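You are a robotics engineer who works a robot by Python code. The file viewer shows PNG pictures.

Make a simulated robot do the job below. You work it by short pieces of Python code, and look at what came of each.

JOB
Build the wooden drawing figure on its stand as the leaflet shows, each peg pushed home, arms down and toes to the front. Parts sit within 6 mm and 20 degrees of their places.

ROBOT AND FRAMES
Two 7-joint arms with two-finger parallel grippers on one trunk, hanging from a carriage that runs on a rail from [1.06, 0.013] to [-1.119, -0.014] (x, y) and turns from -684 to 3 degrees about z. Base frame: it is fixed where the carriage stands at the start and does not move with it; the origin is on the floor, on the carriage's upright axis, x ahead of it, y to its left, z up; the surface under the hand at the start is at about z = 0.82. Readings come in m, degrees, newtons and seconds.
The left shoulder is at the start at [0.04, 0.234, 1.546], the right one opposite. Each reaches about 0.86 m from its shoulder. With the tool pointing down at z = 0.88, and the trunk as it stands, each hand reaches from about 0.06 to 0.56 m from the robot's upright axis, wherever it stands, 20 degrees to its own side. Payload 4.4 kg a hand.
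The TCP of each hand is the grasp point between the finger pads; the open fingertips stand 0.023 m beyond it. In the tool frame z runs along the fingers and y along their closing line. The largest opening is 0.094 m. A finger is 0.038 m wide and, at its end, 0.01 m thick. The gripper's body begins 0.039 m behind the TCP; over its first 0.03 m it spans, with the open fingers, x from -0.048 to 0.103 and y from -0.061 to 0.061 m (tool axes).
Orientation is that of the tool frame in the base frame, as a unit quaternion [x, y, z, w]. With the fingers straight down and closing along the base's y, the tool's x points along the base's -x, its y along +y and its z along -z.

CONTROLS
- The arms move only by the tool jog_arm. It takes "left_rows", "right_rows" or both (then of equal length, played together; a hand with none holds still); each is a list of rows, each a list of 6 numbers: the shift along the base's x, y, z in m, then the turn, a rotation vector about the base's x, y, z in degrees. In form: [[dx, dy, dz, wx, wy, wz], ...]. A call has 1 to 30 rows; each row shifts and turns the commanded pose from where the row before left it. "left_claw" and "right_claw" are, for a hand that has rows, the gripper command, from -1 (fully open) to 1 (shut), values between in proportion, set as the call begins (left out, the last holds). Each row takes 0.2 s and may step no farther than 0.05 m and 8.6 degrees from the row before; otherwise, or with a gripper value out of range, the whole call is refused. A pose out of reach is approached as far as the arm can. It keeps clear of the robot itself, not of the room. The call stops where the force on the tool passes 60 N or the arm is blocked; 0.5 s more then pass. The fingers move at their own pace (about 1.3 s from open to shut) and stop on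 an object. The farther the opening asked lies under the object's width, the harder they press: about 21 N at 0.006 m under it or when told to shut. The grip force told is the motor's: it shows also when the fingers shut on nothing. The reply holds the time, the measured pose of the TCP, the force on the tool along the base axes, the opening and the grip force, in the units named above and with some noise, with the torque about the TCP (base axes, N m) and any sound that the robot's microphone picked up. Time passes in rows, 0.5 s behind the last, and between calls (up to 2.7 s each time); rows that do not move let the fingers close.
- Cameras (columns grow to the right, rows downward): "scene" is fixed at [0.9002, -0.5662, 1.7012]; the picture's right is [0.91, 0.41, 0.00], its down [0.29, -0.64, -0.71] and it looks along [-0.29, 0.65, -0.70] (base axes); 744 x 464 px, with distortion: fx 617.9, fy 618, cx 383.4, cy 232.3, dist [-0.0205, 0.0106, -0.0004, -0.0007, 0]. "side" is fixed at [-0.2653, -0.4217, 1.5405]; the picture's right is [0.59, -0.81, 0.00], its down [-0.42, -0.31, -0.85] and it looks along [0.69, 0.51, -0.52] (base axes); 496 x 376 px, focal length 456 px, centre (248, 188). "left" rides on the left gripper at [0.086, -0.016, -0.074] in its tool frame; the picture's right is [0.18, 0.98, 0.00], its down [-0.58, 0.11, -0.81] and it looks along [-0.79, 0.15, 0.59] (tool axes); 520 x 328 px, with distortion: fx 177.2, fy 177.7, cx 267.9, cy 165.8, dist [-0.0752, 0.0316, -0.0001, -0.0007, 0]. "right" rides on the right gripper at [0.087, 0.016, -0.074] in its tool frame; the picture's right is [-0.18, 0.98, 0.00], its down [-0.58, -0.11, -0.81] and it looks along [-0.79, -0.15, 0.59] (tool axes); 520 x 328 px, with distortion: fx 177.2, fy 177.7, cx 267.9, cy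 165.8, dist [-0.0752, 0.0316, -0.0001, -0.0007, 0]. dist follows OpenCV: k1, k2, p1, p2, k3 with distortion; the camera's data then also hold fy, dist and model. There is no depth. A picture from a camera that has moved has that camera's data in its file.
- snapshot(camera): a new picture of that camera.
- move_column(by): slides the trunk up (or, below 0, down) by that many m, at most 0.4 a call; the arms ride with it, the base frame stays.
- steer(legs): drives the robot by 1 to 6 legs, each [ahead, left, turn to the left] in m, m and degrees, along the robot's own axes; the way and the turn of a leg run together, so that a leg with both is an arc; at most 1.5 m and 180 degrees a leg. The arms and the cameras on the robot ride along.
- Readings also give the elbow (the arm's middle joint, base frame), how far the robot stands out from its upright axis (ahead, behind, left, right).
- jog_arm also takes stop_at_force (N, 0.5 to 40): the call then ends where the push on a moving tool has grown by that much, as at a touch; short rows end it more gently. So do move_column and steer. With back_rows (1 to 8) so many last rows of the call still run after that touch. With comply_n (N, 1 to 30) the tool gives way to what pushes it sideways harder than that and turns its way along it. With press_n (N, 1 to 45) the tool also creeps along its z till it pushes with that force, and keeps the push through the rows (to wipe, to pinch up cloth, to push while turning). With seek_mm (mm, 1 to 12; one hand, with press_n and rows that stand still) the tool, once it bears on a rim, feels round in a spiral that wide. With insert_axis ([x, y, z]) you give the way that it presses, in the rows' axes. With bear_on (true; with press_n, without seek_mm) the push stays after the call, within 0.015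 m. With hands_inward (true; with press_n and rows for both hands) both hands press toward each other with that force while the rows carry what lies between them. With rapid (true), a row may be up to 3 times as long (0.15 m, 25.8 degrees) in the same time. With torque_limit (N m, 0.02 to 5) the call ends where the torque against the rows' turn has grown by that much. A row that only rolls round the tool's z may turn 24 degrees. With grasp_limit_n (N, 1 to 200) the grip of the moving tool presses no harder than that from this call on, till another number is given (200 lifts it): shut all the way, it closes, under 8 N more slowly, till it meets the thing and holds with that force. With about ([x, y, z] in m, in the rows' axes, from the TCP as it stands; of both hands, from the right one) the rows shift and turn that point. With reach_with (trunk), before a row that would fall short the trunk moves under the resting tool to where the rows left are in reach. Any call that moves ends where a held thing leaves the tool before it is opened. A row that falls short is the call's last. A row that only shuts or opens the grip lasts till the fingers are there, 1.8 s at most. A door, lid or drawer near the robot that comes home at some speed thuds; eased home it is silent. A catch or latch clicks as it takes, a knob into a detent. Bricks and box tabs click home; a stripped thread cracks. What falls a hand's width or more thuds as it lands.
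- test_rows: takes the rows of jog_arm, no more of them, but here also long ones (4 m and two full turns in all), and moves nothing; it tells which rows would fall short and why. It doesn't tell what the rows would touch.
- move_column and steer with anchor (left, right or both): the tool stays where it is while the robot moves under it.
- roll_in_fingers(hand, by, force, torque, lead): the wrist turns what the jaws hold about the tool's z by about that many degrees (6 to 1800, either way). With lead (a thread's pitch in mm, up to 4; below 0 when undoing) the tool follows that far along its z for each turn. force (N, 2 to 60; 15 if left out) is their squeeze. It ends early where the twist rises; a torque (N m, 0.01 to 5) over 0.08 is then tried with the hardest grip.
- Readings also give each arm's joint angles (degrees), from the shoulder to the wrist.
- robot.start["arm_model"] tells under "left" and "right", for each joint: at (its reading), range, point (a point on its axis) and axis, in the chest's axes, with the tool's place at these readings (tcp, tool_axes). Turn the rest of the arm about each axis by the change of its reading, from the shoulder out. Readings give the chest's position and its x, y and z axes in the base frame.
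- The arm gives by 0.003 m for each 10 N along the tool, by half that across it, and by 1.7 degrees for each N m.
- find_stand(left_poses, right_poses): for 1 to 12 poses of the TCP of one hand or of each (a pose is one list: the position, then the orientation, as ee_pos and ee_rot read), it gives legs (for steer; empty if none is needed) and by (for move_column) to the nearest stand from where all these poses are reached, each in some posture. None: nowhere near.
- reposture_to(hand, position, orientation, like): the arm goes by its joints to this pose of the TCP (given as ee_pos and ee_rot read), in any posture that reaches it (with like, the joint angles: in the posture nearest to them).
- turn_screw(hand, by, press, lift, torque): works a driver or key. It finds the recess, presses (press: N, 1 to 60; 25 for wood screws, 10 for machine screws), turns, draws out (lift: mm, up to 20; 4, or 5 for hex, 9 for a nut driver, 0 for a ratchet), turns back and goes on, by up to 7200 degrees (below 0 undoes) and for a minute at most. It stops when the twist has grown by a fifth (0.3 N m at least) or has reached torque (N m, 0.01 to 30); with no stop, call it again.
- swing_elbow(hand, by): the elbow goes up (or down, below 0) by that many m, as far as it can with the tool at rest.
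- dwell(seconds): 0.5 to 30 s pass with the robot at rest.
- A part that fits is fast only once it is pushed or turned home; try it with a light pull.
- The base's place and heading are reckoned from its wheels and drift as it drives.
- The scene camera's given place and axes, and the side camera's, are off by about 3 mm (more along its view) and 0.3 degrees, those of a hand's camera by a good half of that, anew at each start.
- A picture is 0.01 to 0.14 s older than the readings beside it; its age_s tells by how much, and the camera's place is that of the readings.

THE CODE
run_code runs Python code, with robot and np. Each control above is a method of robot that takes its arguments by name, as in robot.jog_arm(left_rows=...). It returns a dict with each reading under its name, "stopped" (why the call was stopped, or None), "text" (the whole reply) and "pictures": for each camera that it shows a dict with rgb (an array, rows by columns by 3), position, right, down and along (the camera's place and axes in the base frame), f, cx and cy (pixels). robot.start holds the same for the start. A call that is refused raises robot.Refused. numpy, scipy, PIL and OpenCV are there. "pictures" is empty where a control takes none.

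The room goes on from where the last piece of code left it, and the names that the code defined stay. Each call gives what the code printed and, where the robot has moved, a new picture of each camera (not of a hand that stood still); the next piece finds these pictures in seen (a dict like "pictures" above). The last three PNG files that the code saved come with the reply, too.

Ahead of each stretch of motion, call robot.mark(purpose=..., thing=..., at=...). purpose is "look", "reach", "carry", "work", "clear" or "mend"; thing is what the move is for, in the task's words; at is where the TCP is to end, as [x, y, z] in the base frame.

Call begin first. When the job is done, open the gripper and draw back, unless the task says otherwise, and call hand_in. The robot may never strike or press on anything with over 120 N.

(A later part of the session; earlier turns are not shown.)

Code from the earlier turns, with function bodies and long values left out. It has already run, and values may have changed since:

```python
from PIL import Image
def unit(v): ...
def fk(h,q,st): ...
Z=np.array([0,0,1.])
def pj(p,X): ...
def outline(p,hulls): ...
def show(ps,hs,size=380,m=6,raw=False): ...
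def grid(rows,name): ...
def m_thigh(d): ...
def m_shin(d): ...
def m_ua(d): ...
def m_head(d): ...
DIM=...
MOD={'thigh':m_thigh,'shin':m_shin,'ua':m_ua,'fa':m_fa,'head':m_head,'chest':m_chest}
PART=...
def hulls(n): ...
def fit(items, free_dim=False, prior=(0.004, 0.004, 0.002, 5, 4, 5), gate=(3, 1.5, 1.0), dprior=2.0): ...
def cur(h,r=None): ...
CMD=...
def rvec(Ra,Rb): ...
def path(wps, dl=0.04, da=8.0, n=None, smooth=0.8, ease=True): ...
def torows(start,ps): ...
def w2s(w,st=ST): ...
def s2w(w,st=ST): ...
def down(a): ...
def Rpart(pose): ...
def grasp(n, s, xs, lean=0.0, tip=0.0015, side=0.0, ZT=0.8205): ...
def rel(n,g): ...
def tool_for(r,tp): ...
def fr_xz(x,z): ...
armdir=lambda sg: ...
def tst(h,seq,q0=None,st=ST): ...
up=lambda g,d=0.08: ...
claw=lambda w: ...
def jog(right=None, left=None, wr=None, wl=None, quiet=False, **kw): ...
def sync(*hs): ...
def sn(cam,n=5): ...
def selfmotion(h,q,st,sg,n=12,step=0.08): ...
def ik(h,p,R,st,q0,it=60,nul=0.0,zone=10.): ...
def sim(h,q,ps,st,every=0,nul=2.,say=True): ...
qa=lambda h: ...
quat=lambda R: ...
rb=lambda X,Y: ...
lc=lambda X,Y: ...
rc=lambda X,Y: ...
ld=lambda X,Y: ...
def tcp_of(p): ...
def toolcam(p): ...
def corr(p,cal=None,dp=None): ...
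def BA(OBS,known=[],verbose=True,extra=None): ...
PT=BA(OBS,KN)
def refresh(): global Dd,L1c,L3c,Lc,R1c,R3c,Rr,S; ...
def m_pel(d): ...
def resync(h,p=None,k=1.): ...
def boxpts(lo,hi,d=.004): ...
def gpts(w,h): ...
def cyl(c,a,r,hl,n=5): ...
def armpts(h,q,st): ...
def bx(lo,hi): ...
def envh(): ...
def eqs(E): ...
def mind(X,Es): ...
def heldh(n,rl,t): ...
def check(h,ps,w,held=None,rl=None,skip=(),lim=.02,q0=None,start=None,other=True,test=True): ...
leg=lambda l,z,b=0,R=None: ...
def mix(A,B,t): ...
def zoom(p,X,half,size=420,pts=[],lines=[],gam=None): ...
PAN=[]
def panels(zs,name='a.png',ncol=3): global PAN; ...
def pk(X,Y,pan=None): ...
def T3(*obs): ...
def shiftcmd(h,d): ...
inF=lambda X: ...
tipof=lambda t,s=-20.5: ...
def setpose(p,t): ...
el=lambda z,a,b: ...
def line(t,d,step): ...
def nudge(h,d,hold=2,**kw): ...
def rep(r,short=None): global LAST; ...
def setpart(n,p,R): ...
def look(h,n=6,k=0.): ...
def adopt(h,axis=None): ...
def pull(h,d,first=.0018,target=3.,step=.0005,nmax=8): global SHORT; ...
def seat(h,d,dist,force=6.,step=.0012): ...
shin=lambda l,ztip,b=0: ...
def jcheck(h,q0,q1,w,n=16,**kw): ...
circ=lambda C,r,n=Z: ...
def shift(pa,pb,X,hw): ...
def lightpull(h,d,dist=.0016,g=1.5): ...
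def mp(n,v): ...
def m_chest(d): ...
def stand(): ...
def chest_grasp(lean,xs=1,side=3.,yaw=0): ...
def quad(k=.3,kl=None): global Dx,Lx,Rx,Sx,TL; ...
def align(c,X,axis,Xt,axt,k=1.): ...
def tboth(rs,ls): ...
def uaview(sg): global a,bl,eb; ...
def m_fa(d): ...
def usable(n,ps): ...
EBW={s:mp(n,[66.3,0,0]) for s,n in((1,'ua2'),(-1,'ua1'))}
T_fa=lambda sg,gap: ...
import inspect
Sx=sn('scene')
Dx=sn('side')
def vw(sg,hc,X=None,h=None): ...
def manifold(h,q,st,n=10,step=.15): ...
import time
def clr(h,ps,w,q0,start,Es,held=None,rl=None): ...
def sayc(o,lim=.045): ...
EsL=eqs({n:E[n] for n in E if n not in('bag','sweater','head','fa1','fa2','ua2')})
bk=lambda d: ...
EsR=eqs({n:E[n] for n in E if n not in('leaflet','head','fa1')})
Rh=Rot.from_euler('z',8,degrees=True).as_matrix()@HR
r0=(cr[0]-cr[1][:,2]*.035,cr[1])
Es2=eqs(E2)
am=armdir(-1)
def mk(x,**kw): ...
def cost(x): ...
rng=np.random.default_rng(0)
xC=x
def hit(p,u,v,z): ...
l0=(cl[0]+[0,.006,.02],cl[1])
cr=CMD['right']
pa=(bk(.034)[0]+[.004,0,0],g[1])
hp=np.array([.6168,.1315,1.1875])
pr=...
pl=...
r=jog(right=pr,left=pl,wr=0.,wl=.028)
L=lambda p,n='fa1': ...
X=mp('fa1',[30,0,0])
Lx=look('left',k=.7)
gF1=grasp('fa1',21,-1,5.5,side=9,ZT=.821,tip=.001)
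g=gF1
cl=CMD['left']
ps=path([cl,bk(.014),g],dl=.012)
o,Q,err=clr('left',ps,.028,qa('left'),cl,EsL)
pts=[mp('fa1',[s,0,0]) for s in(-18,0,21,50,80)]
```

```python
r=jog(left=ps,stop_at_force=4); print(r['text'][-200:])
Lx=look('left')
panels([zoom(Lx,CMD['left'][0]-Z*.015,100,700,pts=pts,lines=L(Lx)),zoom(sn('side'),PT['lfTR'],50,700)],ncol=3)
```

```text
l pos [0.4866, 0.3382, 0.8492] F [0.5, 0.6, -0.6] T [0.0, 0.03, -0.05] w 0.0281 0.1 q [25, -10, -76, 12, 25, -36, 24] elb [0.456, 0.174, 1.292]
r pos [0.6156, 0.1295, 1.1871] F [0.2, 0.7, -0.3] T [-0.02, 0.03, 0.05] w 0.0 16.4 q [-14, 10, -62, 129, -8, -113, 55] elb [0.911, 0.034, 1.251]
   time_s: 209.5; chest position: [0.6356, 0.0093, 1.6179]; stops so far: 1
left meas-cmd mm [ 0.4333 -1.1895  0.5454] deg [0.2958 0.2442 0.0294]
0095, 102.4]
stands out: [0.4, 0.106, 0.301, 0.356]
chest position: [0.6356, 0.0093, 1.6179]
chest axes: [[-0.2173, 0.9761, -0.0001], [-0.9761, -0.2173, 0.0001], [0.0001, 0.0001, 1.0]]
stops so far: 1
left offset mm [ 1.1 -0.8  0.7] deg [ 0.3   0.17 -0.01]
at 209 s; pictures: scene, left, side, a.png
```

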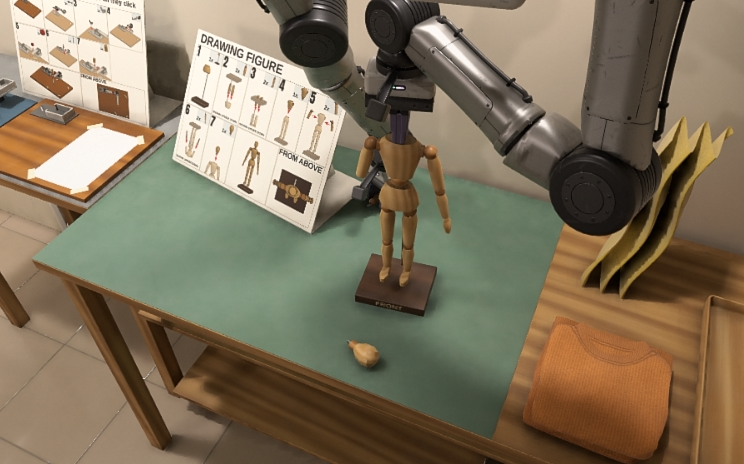

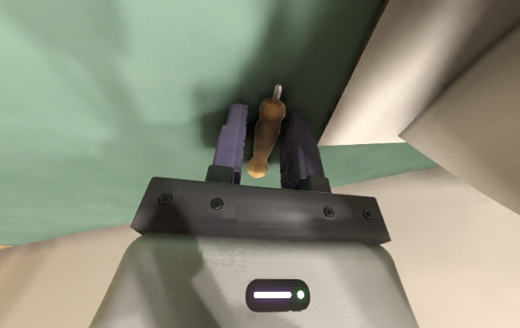

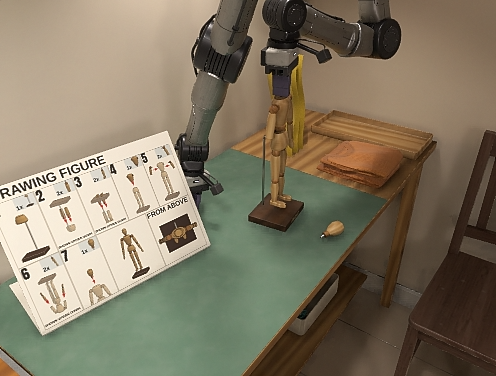

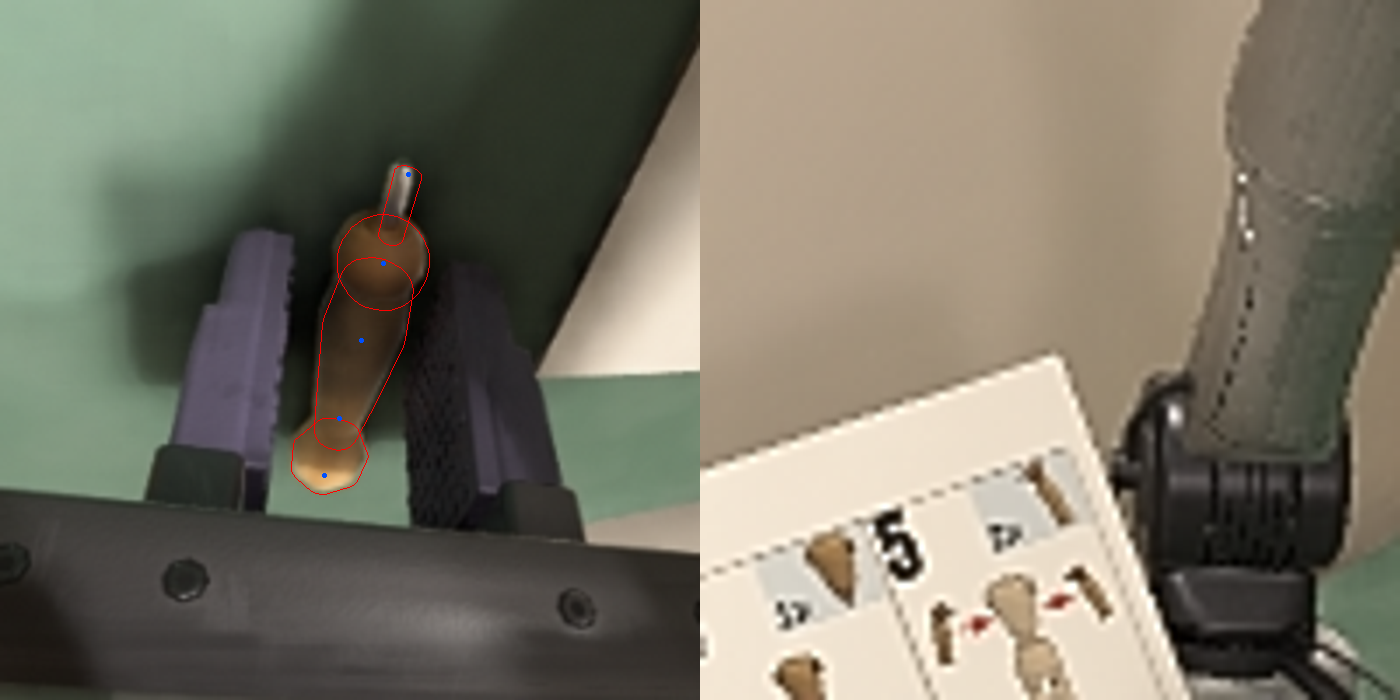

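```python
r=jog(left=[CMD['left']],wl=0.)
Lx=look('left',k=.4)
keep=PART['fa1'][1].copy()
fit({'fa1':[corr(Lx)]},prior=(.002,.002,.002,3,2,3),gate=(4,2,1.2))
RL=rel('fa1',tcp_of(Lx)); print(RL[0]*1000,np.round(RL[1],3))
pts=[mp('fa1',[s,0,0]) for s in(-18,0,21,50,80)]
panels([zoom(Lx,CMD['left'][0]-Z*.015,70,800,pts=pts,lines=L(Lx),gam=.7)],ncol=3)
```

```text
l pos [0.4866, 0.3382, 0.8492] F [0.12, -0.04, 0.2] T [0.0, 0.02, 0.02] w 0.0165 20.7 q [25, -10, -76, 12, 25, -36, 24] elb [0.456, 0.174, 1.292]
r pos [0.6157, 0.1295, 1.1872] F [-0.36, -0.12, 0.16] T [0.02, 0.0, 0.05] w 0.0 16.4 q [-14, 10, -62, 129, -8, -113, 55] elb [0.911, 0.034, 1.251]
   time_s: 210.4; chest position: [0.6356, 0.0093, 1.6179]; stops so far: 1
left meas-cmd mm [ 0.4333 -1.1895  0.5454] deg [0.2958 0.2442 0.0294]
left offset mm [ 1.1 -0.8  0.7] deg [ 0.29  0.18 -0.01]
fa1 [ 0.4783  0.3247  0.8253 74.6247 -2.481  15.514 ]
fa [ 8.0675  6.6569  8.3881  7.0095  5.3987 88.7217] rms 0.563863386096397
[16.369   0.4398 23.8823] [[-0.998 -0.008 -0.058]
 [-0.001  0.994 -0.11 ]
 [ 0.059 -0.109 -0.992]]
at 210 s; pictures: scene, left, side, a.png
```

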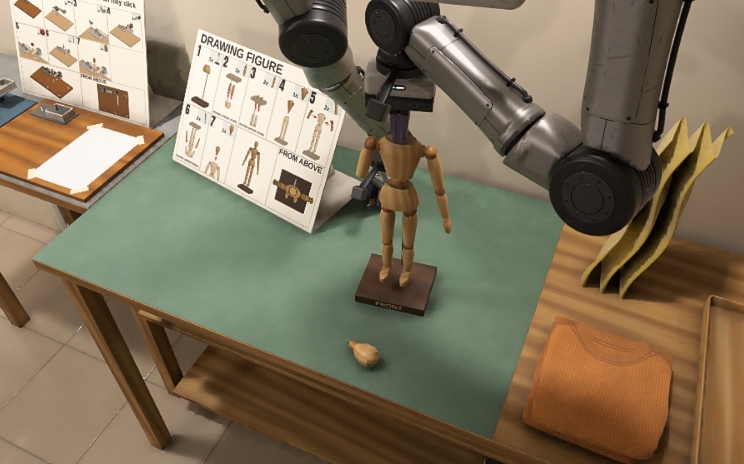

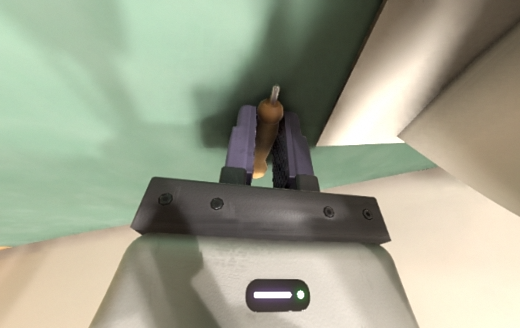

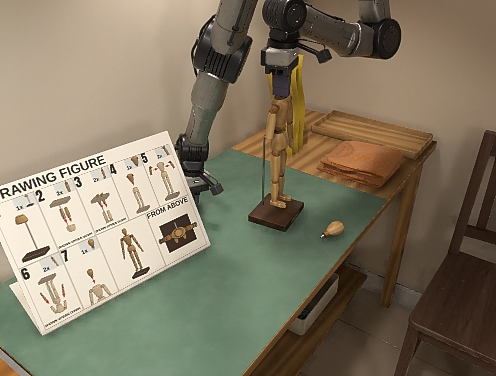

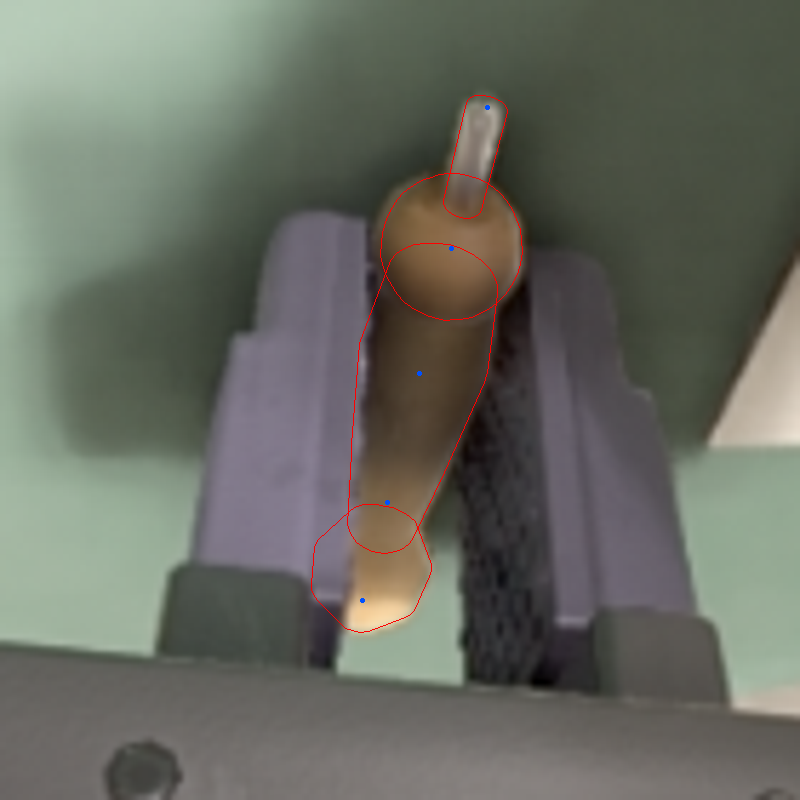

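```python
o_=np.array(corr(Lx)['position']); b=PART['fa1'][1][:3]; b2=o_+(b-o_)*(.8307-o_[2])/(b[2]-o_[2])
PART['fa1'][1]=np.r_[b2,74.8,-3.8,9.]
RL=rel('fa1',tcp_of(Lx)); print(RL[0]*1000,np.round(RL[1],3)); rl1=RL
tA=tool_for(RL,T_fa(-1,.010)); pre=(tA[0]+am*.012,tA[1]); g=CMD['left']; qg=qa('left')
x=xC.copy(); best,o=cost(x); sayc(o); t0=time.time(); n=0
while time.time()-t0<40:
    y=x+rng.normal(size=12)*rng.choice([.15,.3,.6])*(rng.random(12)<.5); cy,oy=cost(y); n+=1
    if cy<best: best,x,o=cy,y,oy
print(n,best,np.round(x,2)); xC=x
pf=path(mk(x),dl=.035,smooth=.7); o,Q,err=clr('left',pf,.016,qg,g,Es2,'fa1',RL); sayc(o)
for p,q in zip(pf,Q): print(np.round(p[0],3),np.round(p[1][:,2],2),np.round(q),np.round(fk('left',q,stand())[2][3],3))
print(robot.test_rows(left_rows=torows(g,pf))['text'])
```

```text
[20.4935 -0.4379 18.2053] [[-0.997 -0.002 -0.082]
 [-0.002  1.     0.004]
 [ 0.082  0.004 -0.997]]
   arm-leaflet 25@0, part-ua1 28@18, body-chest 31@16, body-leaflet 31@0, body-ua1 31@16, part-pel 32@18, part-thB 36@18, finger-pel 36@18, finger-ua1 37@18, finger-thB 38@18, body-rod 39@12, finger-leaflet 40@0
137 2.6074033877061527 [ 1.99  0.97  1.44 -0.15  2.46  1.77 -0.69 -0.45 -0.1  -0.16  1.05  2.81]
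   part-ua1 9@22, arm-leaflet 20@0, finger-ua1 25@22, part-pel 30@22, finger-leaflet 31@0, body-rod 32@12, body-chest 32@18, body-leaflet 32@1, body-ua1 34@18, finger-pel 34@22, part-thB 36@22, finger-thB 39@21, arm-rhand 42@6, part-leaflet 42@0
[0.491 0.338 0.865] [-0.15  0.05 -0.99] [ 23.  -1. -77.  32.  22. -47.  31.] [0.401 0.156 1.278]
[0.505 0.336 0.894] [-0.19  0.03 -0.98] [ 23.   2. -77.  45.  19. -58.  39.] [0.379 0.149 1.275]
[0.521 0.335 0.919] [-0.24 -0.01 -0.97] [ 23.   2. -76.  51.  17. -68.  47.] [0.38  0.148 1.275]
[0.537 0.333 0.944] [-0.3  -0.05 -0.95] [ 23.   1. -75.  55.  16. -78.  54.] [0.387 0.15  1.275]
[0.553 0.332 0.97 ] [-0.34 -0.11 -0.93] [ 23.  -0. -73.  57.  16. -86.  61.] [0.397 0.153 1.276]
[0.568 0.33  0.995] [-0.38 -0.17 -0.91] [ 23.  -3. -71.  59.  15. -94.  67.] [0.41  0.156 1.278]
[0.575 0.325 1.01 ] [-0.36 -0.21 -0.91] [ 22.  -3. -69.  62.  16. -98.  72.] [0.411 0.152 1.276]
[0.569 0.313 1.011] [-0.27 -0.23 -0.93] [ 19.   0. -65.  68.  17. -97.  76.] [0.393 0.134 1.268]
[0.561 0.301 1.009] [-0.17 -0.24 -0.96] [ 16.   4. -62.  73.  19. -95.  79.] [0.375 0.112 1.261]
[0.553 0.289 1.008] [-0.07 -0.24 -0.97] [ 13.   7. -58.  78.  21. -92.  82.] [0.359 0.089 1.256]
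[0.545 0.276 1.006] [ 0.03 -0.22 -0.98] [  9.  10. -55.  82.  23. -88.  85.] [0.345 0.064 1.252]
[0.537 0.264 1.005] [ 0.13 -0.19 -0.97] [  6.  12. -51.  85.  25. -84.  87.] [0.333 0.039 1.25 ]
[0.529 0.252 1.003] [ 0.23 -0.15 -0.96] [  2.  14. -48.  88.  28. -79.  89.] [0.322 0.013 1.25 ]
[0.521 0.24  1.001] [ 0.32 -0.11 -0.94] [ -2.  16. -44.  91.  30. -74.  90.] [ 0.313 -0.013  1.252]
[0.513 0.227 1.   ] [ 0.4  -0.05 -0.91] [ -6.  18. -41.  93.  34. -69.  91.] [ 0.306 -0.039  1.255]
[0.505 0.215 0.998] [ 0.48  0.02 -0.88] [-10.  20. -38.  94.  38. -63.  91.] [ 0.3   -0.064  1.26 ]
[0.502 0.201 0.999] [ 0.56  0.06 -0.83] [-13.  21. -35.  94.  44. -58.  89.] [ 0.296 -0.084  1.265]
[0.504 0.185 1.004] [ 0.65  0.07 -0.76] [-15.  22. -34.  94.  54. -56.  85.] [ 0.291 -0.099  1.27 ]
[0.508 0.168 1.009] [ 0.74  0.07 -0.67] [-18.  23. -32.  94.  64. -55.  80.] [ 0.288 -0.112  1.275]
[0.512 0.151 1.015] [ 0.82  0.08 -0.57] [-20.  23. -31.  93.  74. -55.  74.] [ 0.288 -0.125  1.279]
[0.516 0.135 1.02 ] [ 0.88  0.1  -0.47] [-22.  23. -29.  91.  83. -56.  69.] [ 0.292 -0.138  1.283]
[0.52  0.119 1.028] [ 0.92  0.12 -0.36] [-24.  22. -27.  90.  91. -58.  64.] [ 0.298 -0.15   1.286]
[0.523 0.116 1.038] [ 0.93  0.13 -0.34] [-26.  23. -27.  91.  92. -59.  65.] [ 0.298 -0.156  1.289]
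every row is in reach
at 210 s; pictures: scene, side
```

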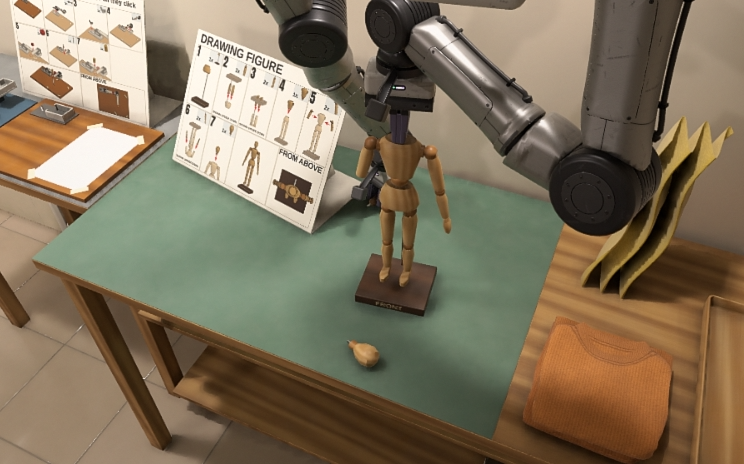

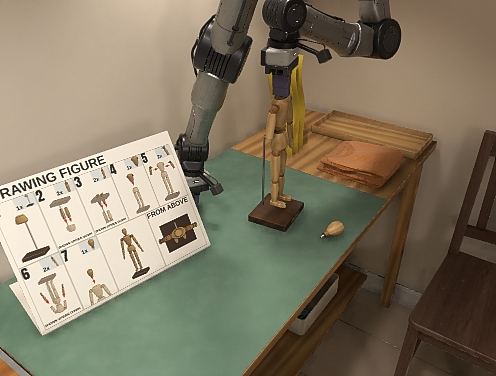

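```python
pf=[(g[0]+(pf[0][0]-g[0])*.35+[.001,0,0],g[1])]+pf
robot.mark(purpose='carry',thing='near forearm',at=[float(x) for x in tA[0]])
r=jog(left=pf); print(r['text'][-120:])
if not r['stopped']:
    hz=(np.array([.6166,.1308,1.1845]),CMD['right'][1])
    robot.mark(purpose='work',thing='hold the figure down by its chest',at=[.6166,.1308,1.182])
    r=jog(right=[hz]*5,press_n=16,bear_on=True)
Lx=look('left',k=.5); Rx=look('right'); TR=tcp_of(Rx); Sx=sn('scene'); Dx=sn('side')
vw(-1,Lx)
```

```text
l pos [0.524, 0.1184, 1.0362] F [-0.4, -0.4, -0.7] T [0.04, 0.0, 0.0] w 0.0165 20.8 q [-24, 24, -29, 91, 94, -57, 64] elb [0.293, -0.151, 1.288]
r pos [0.6157, 0.1296, 1.1872] F [-0.3, 1.0, 0.0] T [0.02, 0.01, -0.01] w 0.0 15.3 q [-14, 10, -62, 129, -8, -113, 55] elb [0.909, 0.036, 1.249]
   time_s: 215.6; chest position: [0.6347, 0.0083, 1.6179]; stops so far: 1
left meas-cmd mm [ 0.7489  2.3889 -1.8037] deg [ 0.0804 -0.1777 -0.0909]
 [0.6347, 0.0083, 1.6179]
chest axes: [[-0.2173, 0.9761, 0.0], [-0.9761, -0.2173, 0.0], [0.0, 0.0, 1.0]]
stops so far: 1
l pos [0.5239, 0.1186, 1.0357] F [-0.07, 0.17, -0.18] T [0.03, 0.03, -0.02] w 0.0165 21.4 q [-24, 24, -29, 91, 94, -57, 64] elb [0.29, -0.151, 1.287]
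r pos [0.616, 0.1306, 1.1822] F [0.4, -1.23, 18.01] T [-0.02, 0.03, 0.0] w 0.0 15.8 q [-14, 11, -61, 128, -8, -112, 55] elb [0.914, 0.03, 1.249]
   time_s: 216.7; right_still pressing with: 16; chest position: [0.6346, 0.0083, 1.6178]; stops so far: 1
right meas-cmd mm [-0.6 -0.2 -2.3] deg [0.079  0.1774 0.0843]
left offset mm [ 0.8  2.6 -1.6] deg [-0.01 -0.21 -0.19]
right offset mm [-1.5  0.1 -1.6] deg [0.11 0.09 0.06]
at 217 s; pictures: scene, right, left, side, a.png
```

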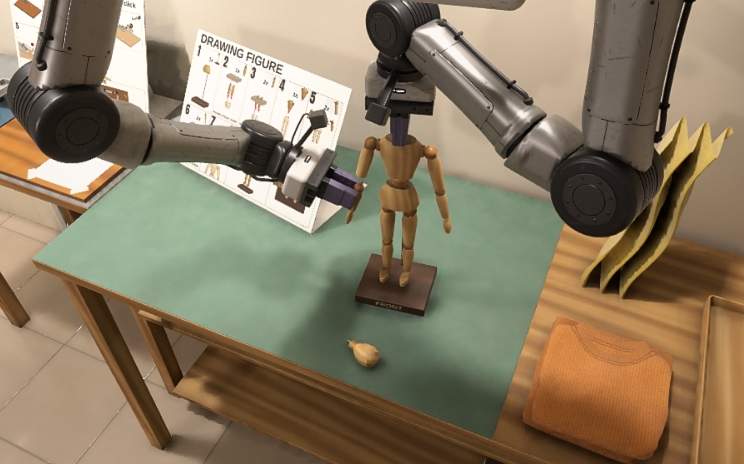

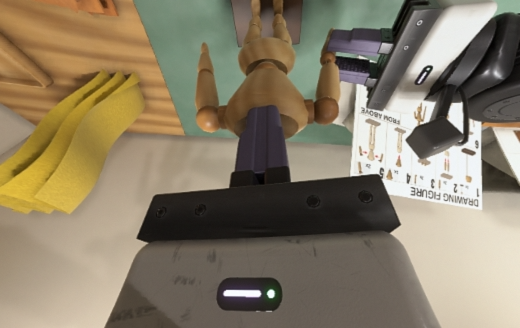

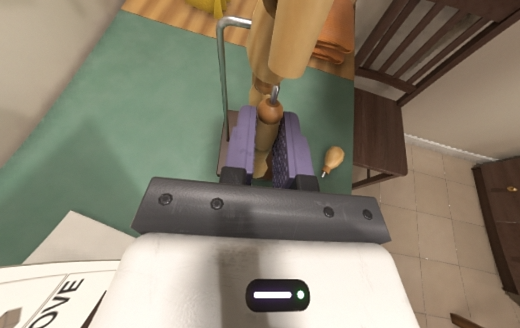

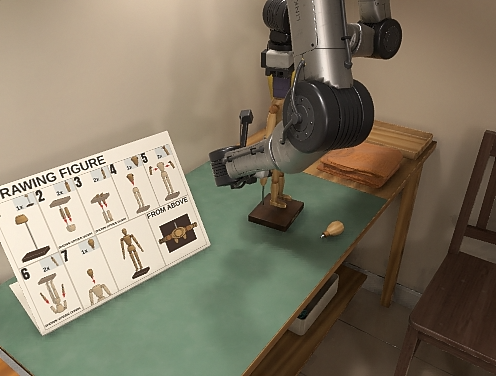

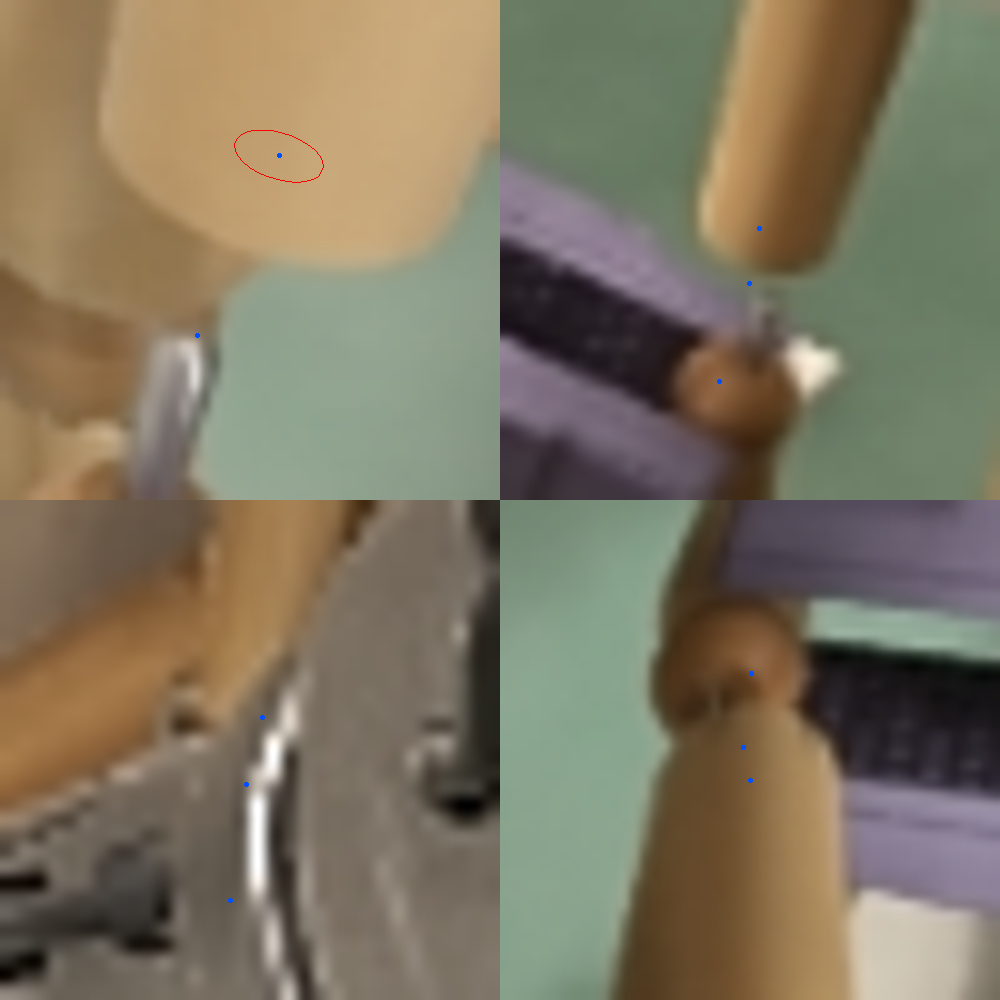

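```python
P0=list(PAN)
Hc=T3(pk(283,168),pk(765,232),pk(748,775)); print('hole',Hc,EBW[-1])
Tp=T3(pk(178,347),pk(768,292)); print('tip',Tp,tipof(tcp_of(Lx),-18))
Bl=T3((Lx,np.array([269.7,110.3])),pk(737,388),pk(728,678)); print('ball',Bl,tipof(tcp_of(Lx),0))
Hc,Tp,Bl=[a[0] if isinstance(a,tuple) else a for a in(Hc,Tp,Bl)]
t=tcp_of(Lx); print('tool coords ball',t[1].T@(Bl-t[0])*1000,'tip',t[1].T@(Tp-t[0])*1000,'hole',t[1].T@(Hc-t[0])*1000)
print(DIM['ua'])
RL=(t[1].T@(Bl-t[0]),RL[1])
def ol(p): return outline(corr(p),heldh('fa1',RL,t))+[circ(Hc,.0082,am),np.array([Hc-am*.06,Hc+am*.11])]
X=Hc+am*.014
panels([zoom(Lx,X,45,700,pts=[Hc,Tp,Bl],lines=ol(Lx)),zoom(Sx,Hc+am*.03,50,700,pts=[Hc,Tp,Bl],lines=ol(Sx)),zoom(Rx,X,35,700,pts=[Hc,Tp,Bl],lines=ol(Rx)),zoom(Sx,X,20,700,pts=[Hc,Tp,Bl],lines=ol(Sx))],ncol=2)
```

```text
hole (array([0.5545, 0.1207, 1.0776]), [np.float64(0.4), np.float64(0.5), np.float64(0.2)]) [0.5542 0.1209 1.0782]
tip (array([0.5535, 0.1232, 1.0654]), [np.float64(0.6), np.float64(0.6)]) [0.552  0.1221 1.0676]
ball (array([0.5492, 0.1224, 1.0487]), [np.float64(0.6), np.float64(0.3), np.float64(0.3)]) [0.5475 0.1214 1.0502]
tool coords ball [19.7116 -1.1872 20.4767] tip [36.8967 -1.3242 18.9958] hole [48.644   1.3579 15.5851]
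[ 10.4   8.6  10.6   9.7   8.6  67.  105. ]
at 217 s; pictures: a.png
```

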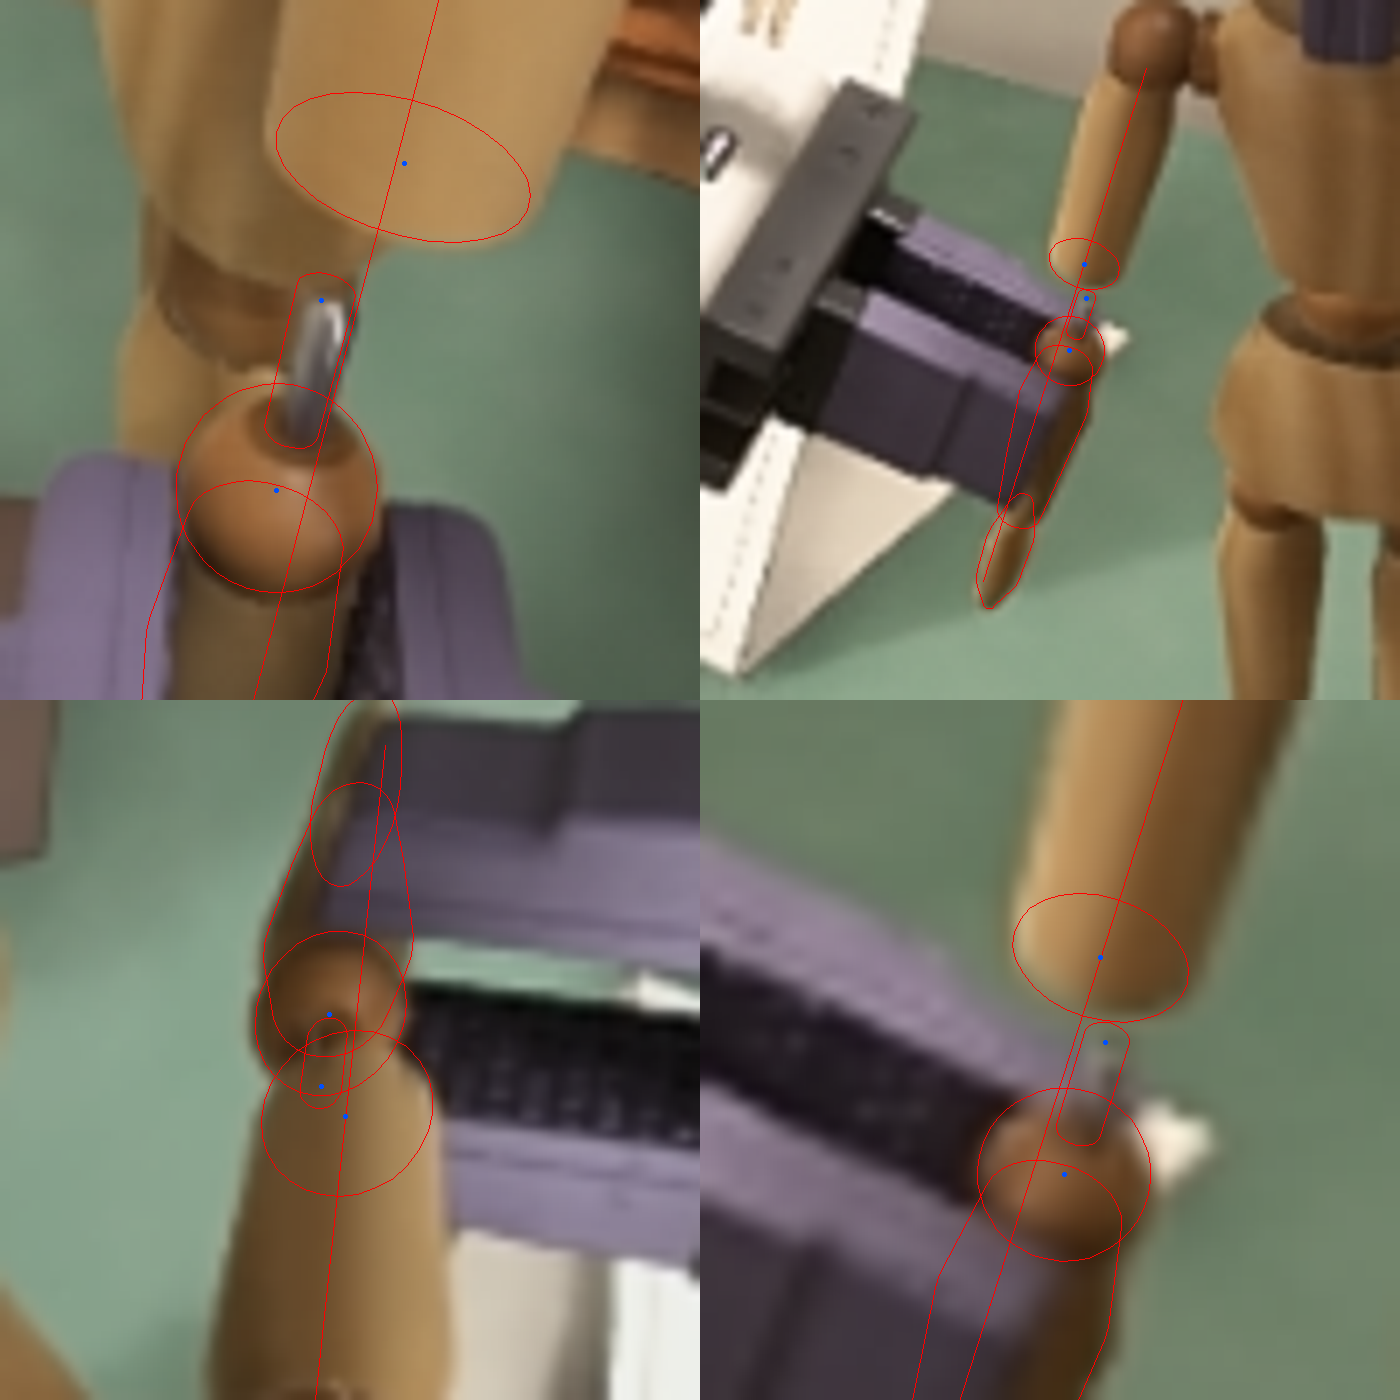

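```python
SHORT='left'
c=CMD['left']; d=c[1][:,1]*.0023-c[1][:,2]*.0022-am*.0085
robot.mark(purpose='work',thing='near forearm peg into the elbow',at=[float(x) for x in c[0]+d-am*.013])
r=jog(left=line(c,d,.0035))
def v3(k=0):
    global Lx,Rx,Sx
    Lx=look('left',k=k); Rx=sn('right'); setpose(Rx,TR); Sx=sn('scene'); t=tcp_of(Lx)
    ln=[circ(Hc,.0084,am),np.array([Hc-am*.06,Hc+am*.11])]; X=Hc+am*.008; pts=[Hc,tipof(t,0)]
    panels([zoom(Lx,X,35,560,pts=pts,lines=ln),zoom(Sx,X,20,560,pts=pts,lines=ln),zoom(Rx,X,20,560,pts=pts,lines=ln,gam=.75)],ncol=3)
v3()
```

```text
l [0.5234, 0.1166, 1.0453] F [0.0, -1.2, -0.8] T [-0.03, -0.01, -0.04] 0.0165 None None
left meas-cmd mm [-0.6754  1.54   -0.8655] deg [ 0.0846 -0.0712  0.0032]
left offset mm [-0.1  1.3 -0.4] deg [ 0.04 -0.07 -0.04]
at 218 s; pictures: scene, left, side, a.png
```

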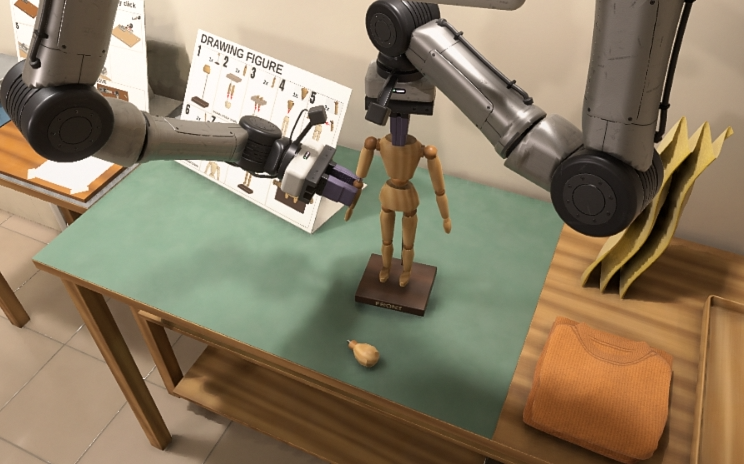

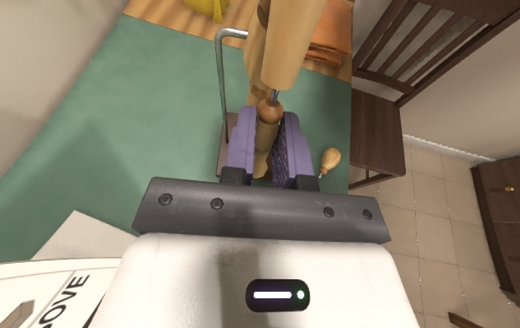

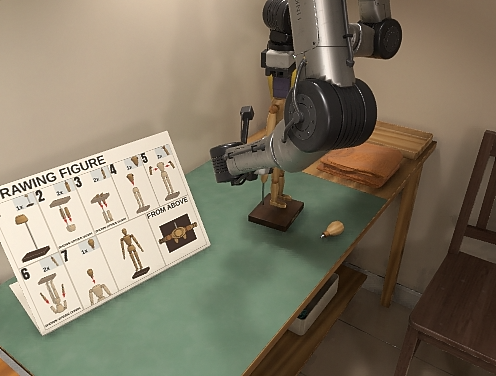

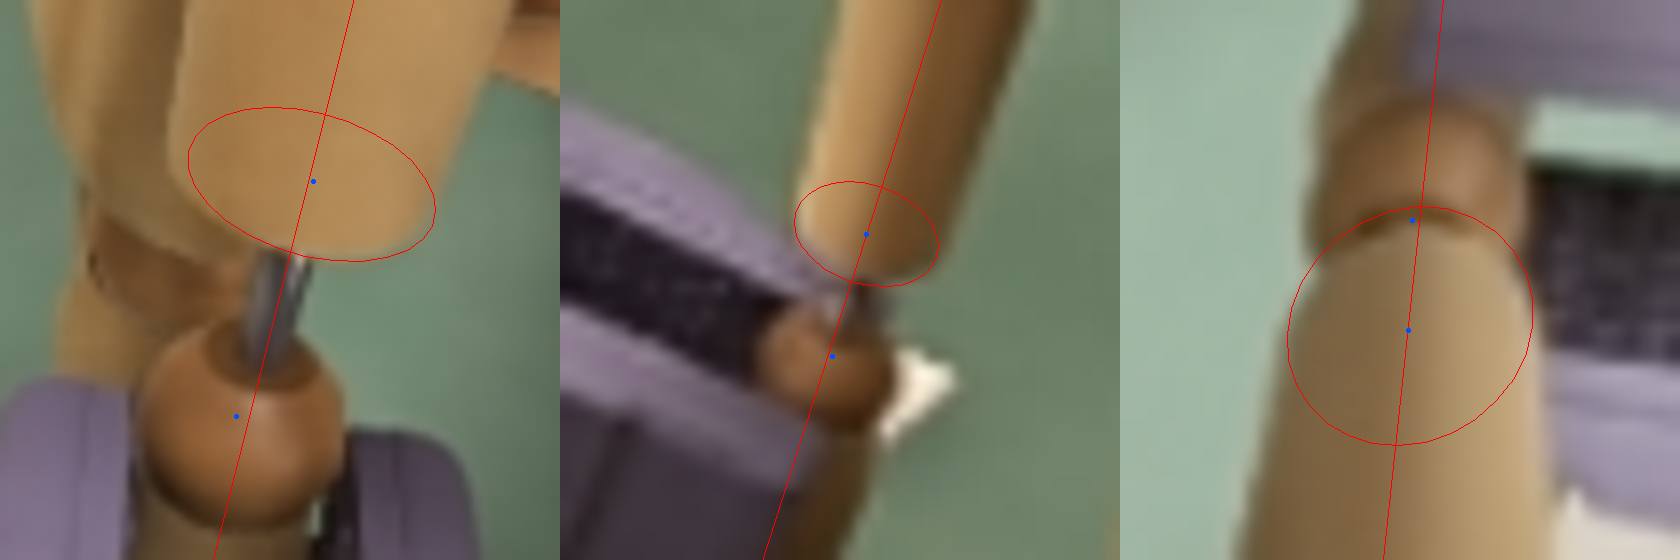

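```python
r=seat('left',-am,.017,force=5.5,step=.0012)
v3()
```

```text
l [0.5286, 0.1159, 1.0599] F [-0.2, 1.2, -2.2] T [0.05, 0.0, 0.0] 0.0165 snap stopped in row 15 (left hand): the force on the tool changed by as much as was asked; the commanded pose now lies on the row's line, as far along as the tool got
left meas-cmd mm [ 0.1696  0.2124 -2.6862] deg [ 0.0891 -0.1372  0.0098]
  went 14.3 mm
left offset mm [ 0.1  1.  -0.1] deg [ 0.14 -0.07 -0.02]
at 221 s; pictures: scene, left, side, a.png
```

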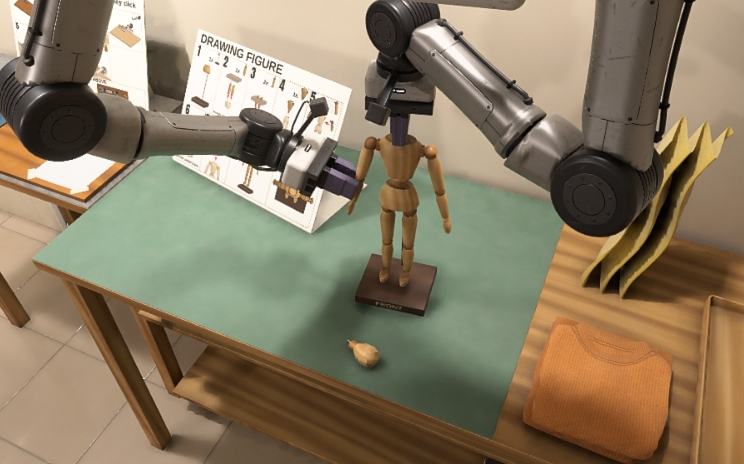

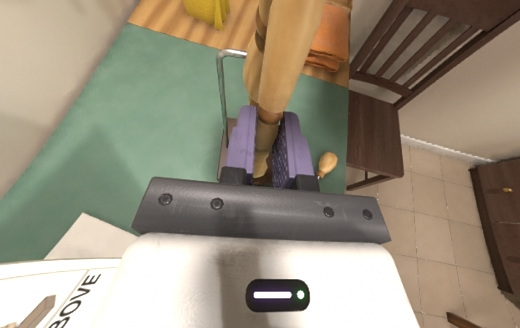

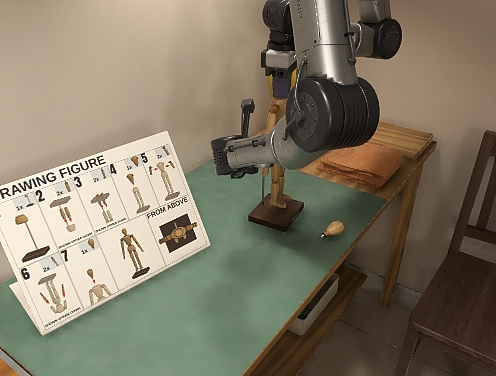

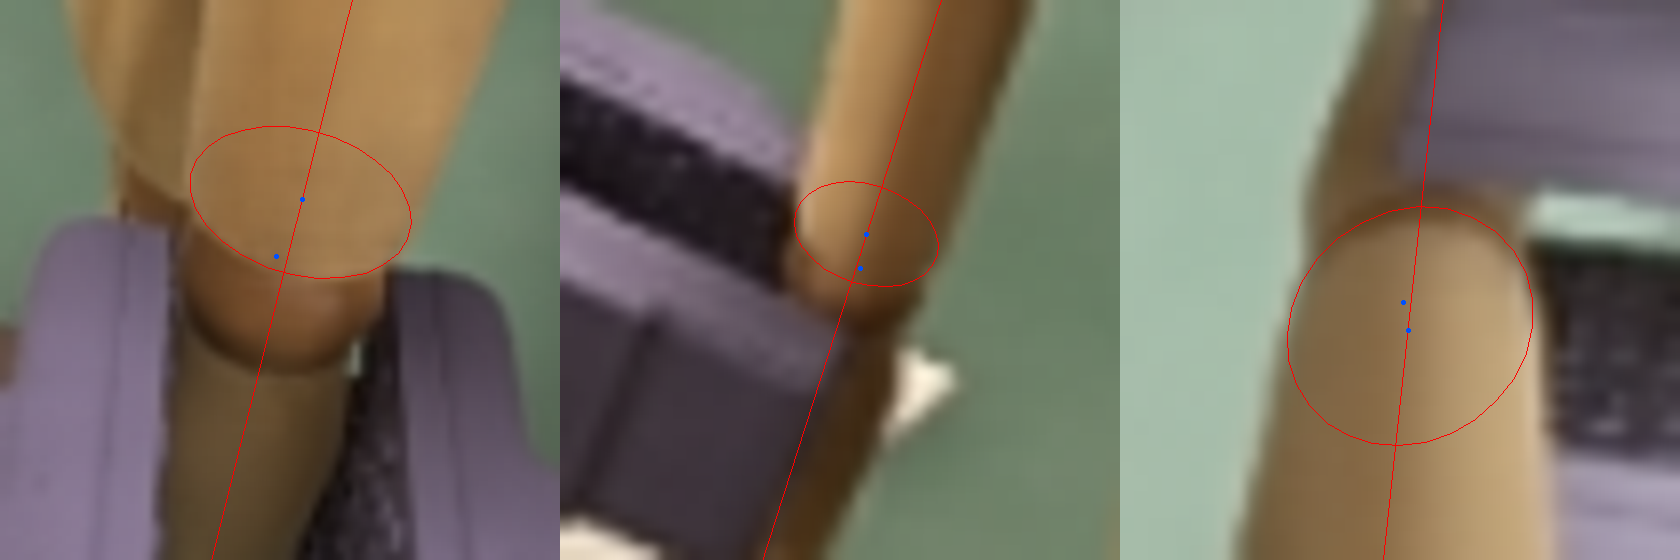

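```python
robot.mark(purpose='work',thing='light pull on the near forearm',at=[float(x) for x in CMD['left'][0]+am*.002])
ok=lightpull('left',am,dist=.0021); print(ok)
```

```text
l [0.5288, 0.1159, 1.0599] F [-0.99, 2.31, -1.61] T [0.01, 0.04, 0.05] 0.0171 None None
left meas-cmd mm [ 1.0502  0.3105 -0.12  ] deg [ 0.2439 -0.0602 -0.0243]
l [0.5283, 0.1161, 1.0576] F [0.13, 2.74, 1.65] T [0.0, -0.07, 0.03] 0.0178 None None
left meas-cmd mm [ 1.0882  0.588  -0.3916] deg [0.199  0.0309 0.2328]
True
at 224 s; pictures: scene, side
```

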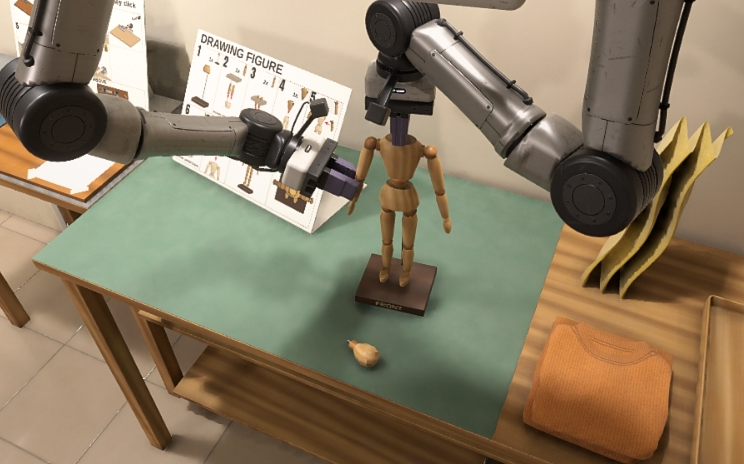

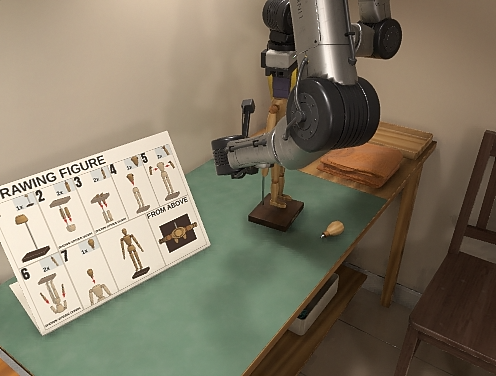

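```python
setpart('fa1',*T_fa(-1,-.010))
import cv2
S2=np.array(Image.open('s.png')); D2=np.array(Image.open('d.png'))
a,b,c_=PT['lfBL'],PT['lfBR'],PT['lfTR']; eu=unit(b-a); ev=unit(c_-b-eu*((c_-b)@eu))
def rect(p,img,sc,u0,u1,v0,v1,res=.00025):
    U,V=np.meshgrid(np.arange(u0,u1,res),np.arange(v1,v0,-res)); X=b+U.reshape(-1,1)*eu+V.reshape(-1,1)*ev
    uv=(pj(p,X)+.5)*sc-.5; return cv2.remap(img,uv[:,0].reshape(U.shape).astype('f4'),uv[:,1].reshape(U.shape).astype('f4'),cv2.INTER_CUBIC)
A_=rect(corr(Sx),S2,2,-.33,0,0,.14,.0002); B_=rect(corr(Dx),D2,2,-.33,0,0,.14,.0002)
Image.fromarray(np.vstack([A_,B_])).save('a.png')
Lx=look('left'); X=mp('head',[30,0,0]); Dx=sn('side')
panels([zoom(Lx,X,20,500),zoom(Sx,X,25,500),zoom(Dx,X,18,500),zoom(Lx,X,20,500,lines=L(Lx,'head')),zoom(Sx,X,25,500,lines=L(Sx,'head')),zoom(Dx,X,18,500,lines=L(Dx,'head'))],name='b.png')
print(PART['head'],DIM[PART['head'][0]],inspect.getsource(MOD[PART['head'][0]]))
```

```text
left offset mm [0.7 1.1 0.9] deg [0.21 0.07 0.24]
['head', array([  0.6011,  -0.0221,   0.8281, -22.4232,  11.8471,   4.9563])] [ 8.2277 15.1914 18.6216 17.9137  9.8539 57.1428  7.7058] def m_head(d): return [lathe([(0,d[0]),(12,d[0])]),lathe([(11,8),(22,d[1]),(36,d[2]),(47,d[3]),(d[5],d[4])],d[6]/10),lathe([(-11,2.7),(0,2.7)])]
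at 224 s; pictures: a.png, b.png
```

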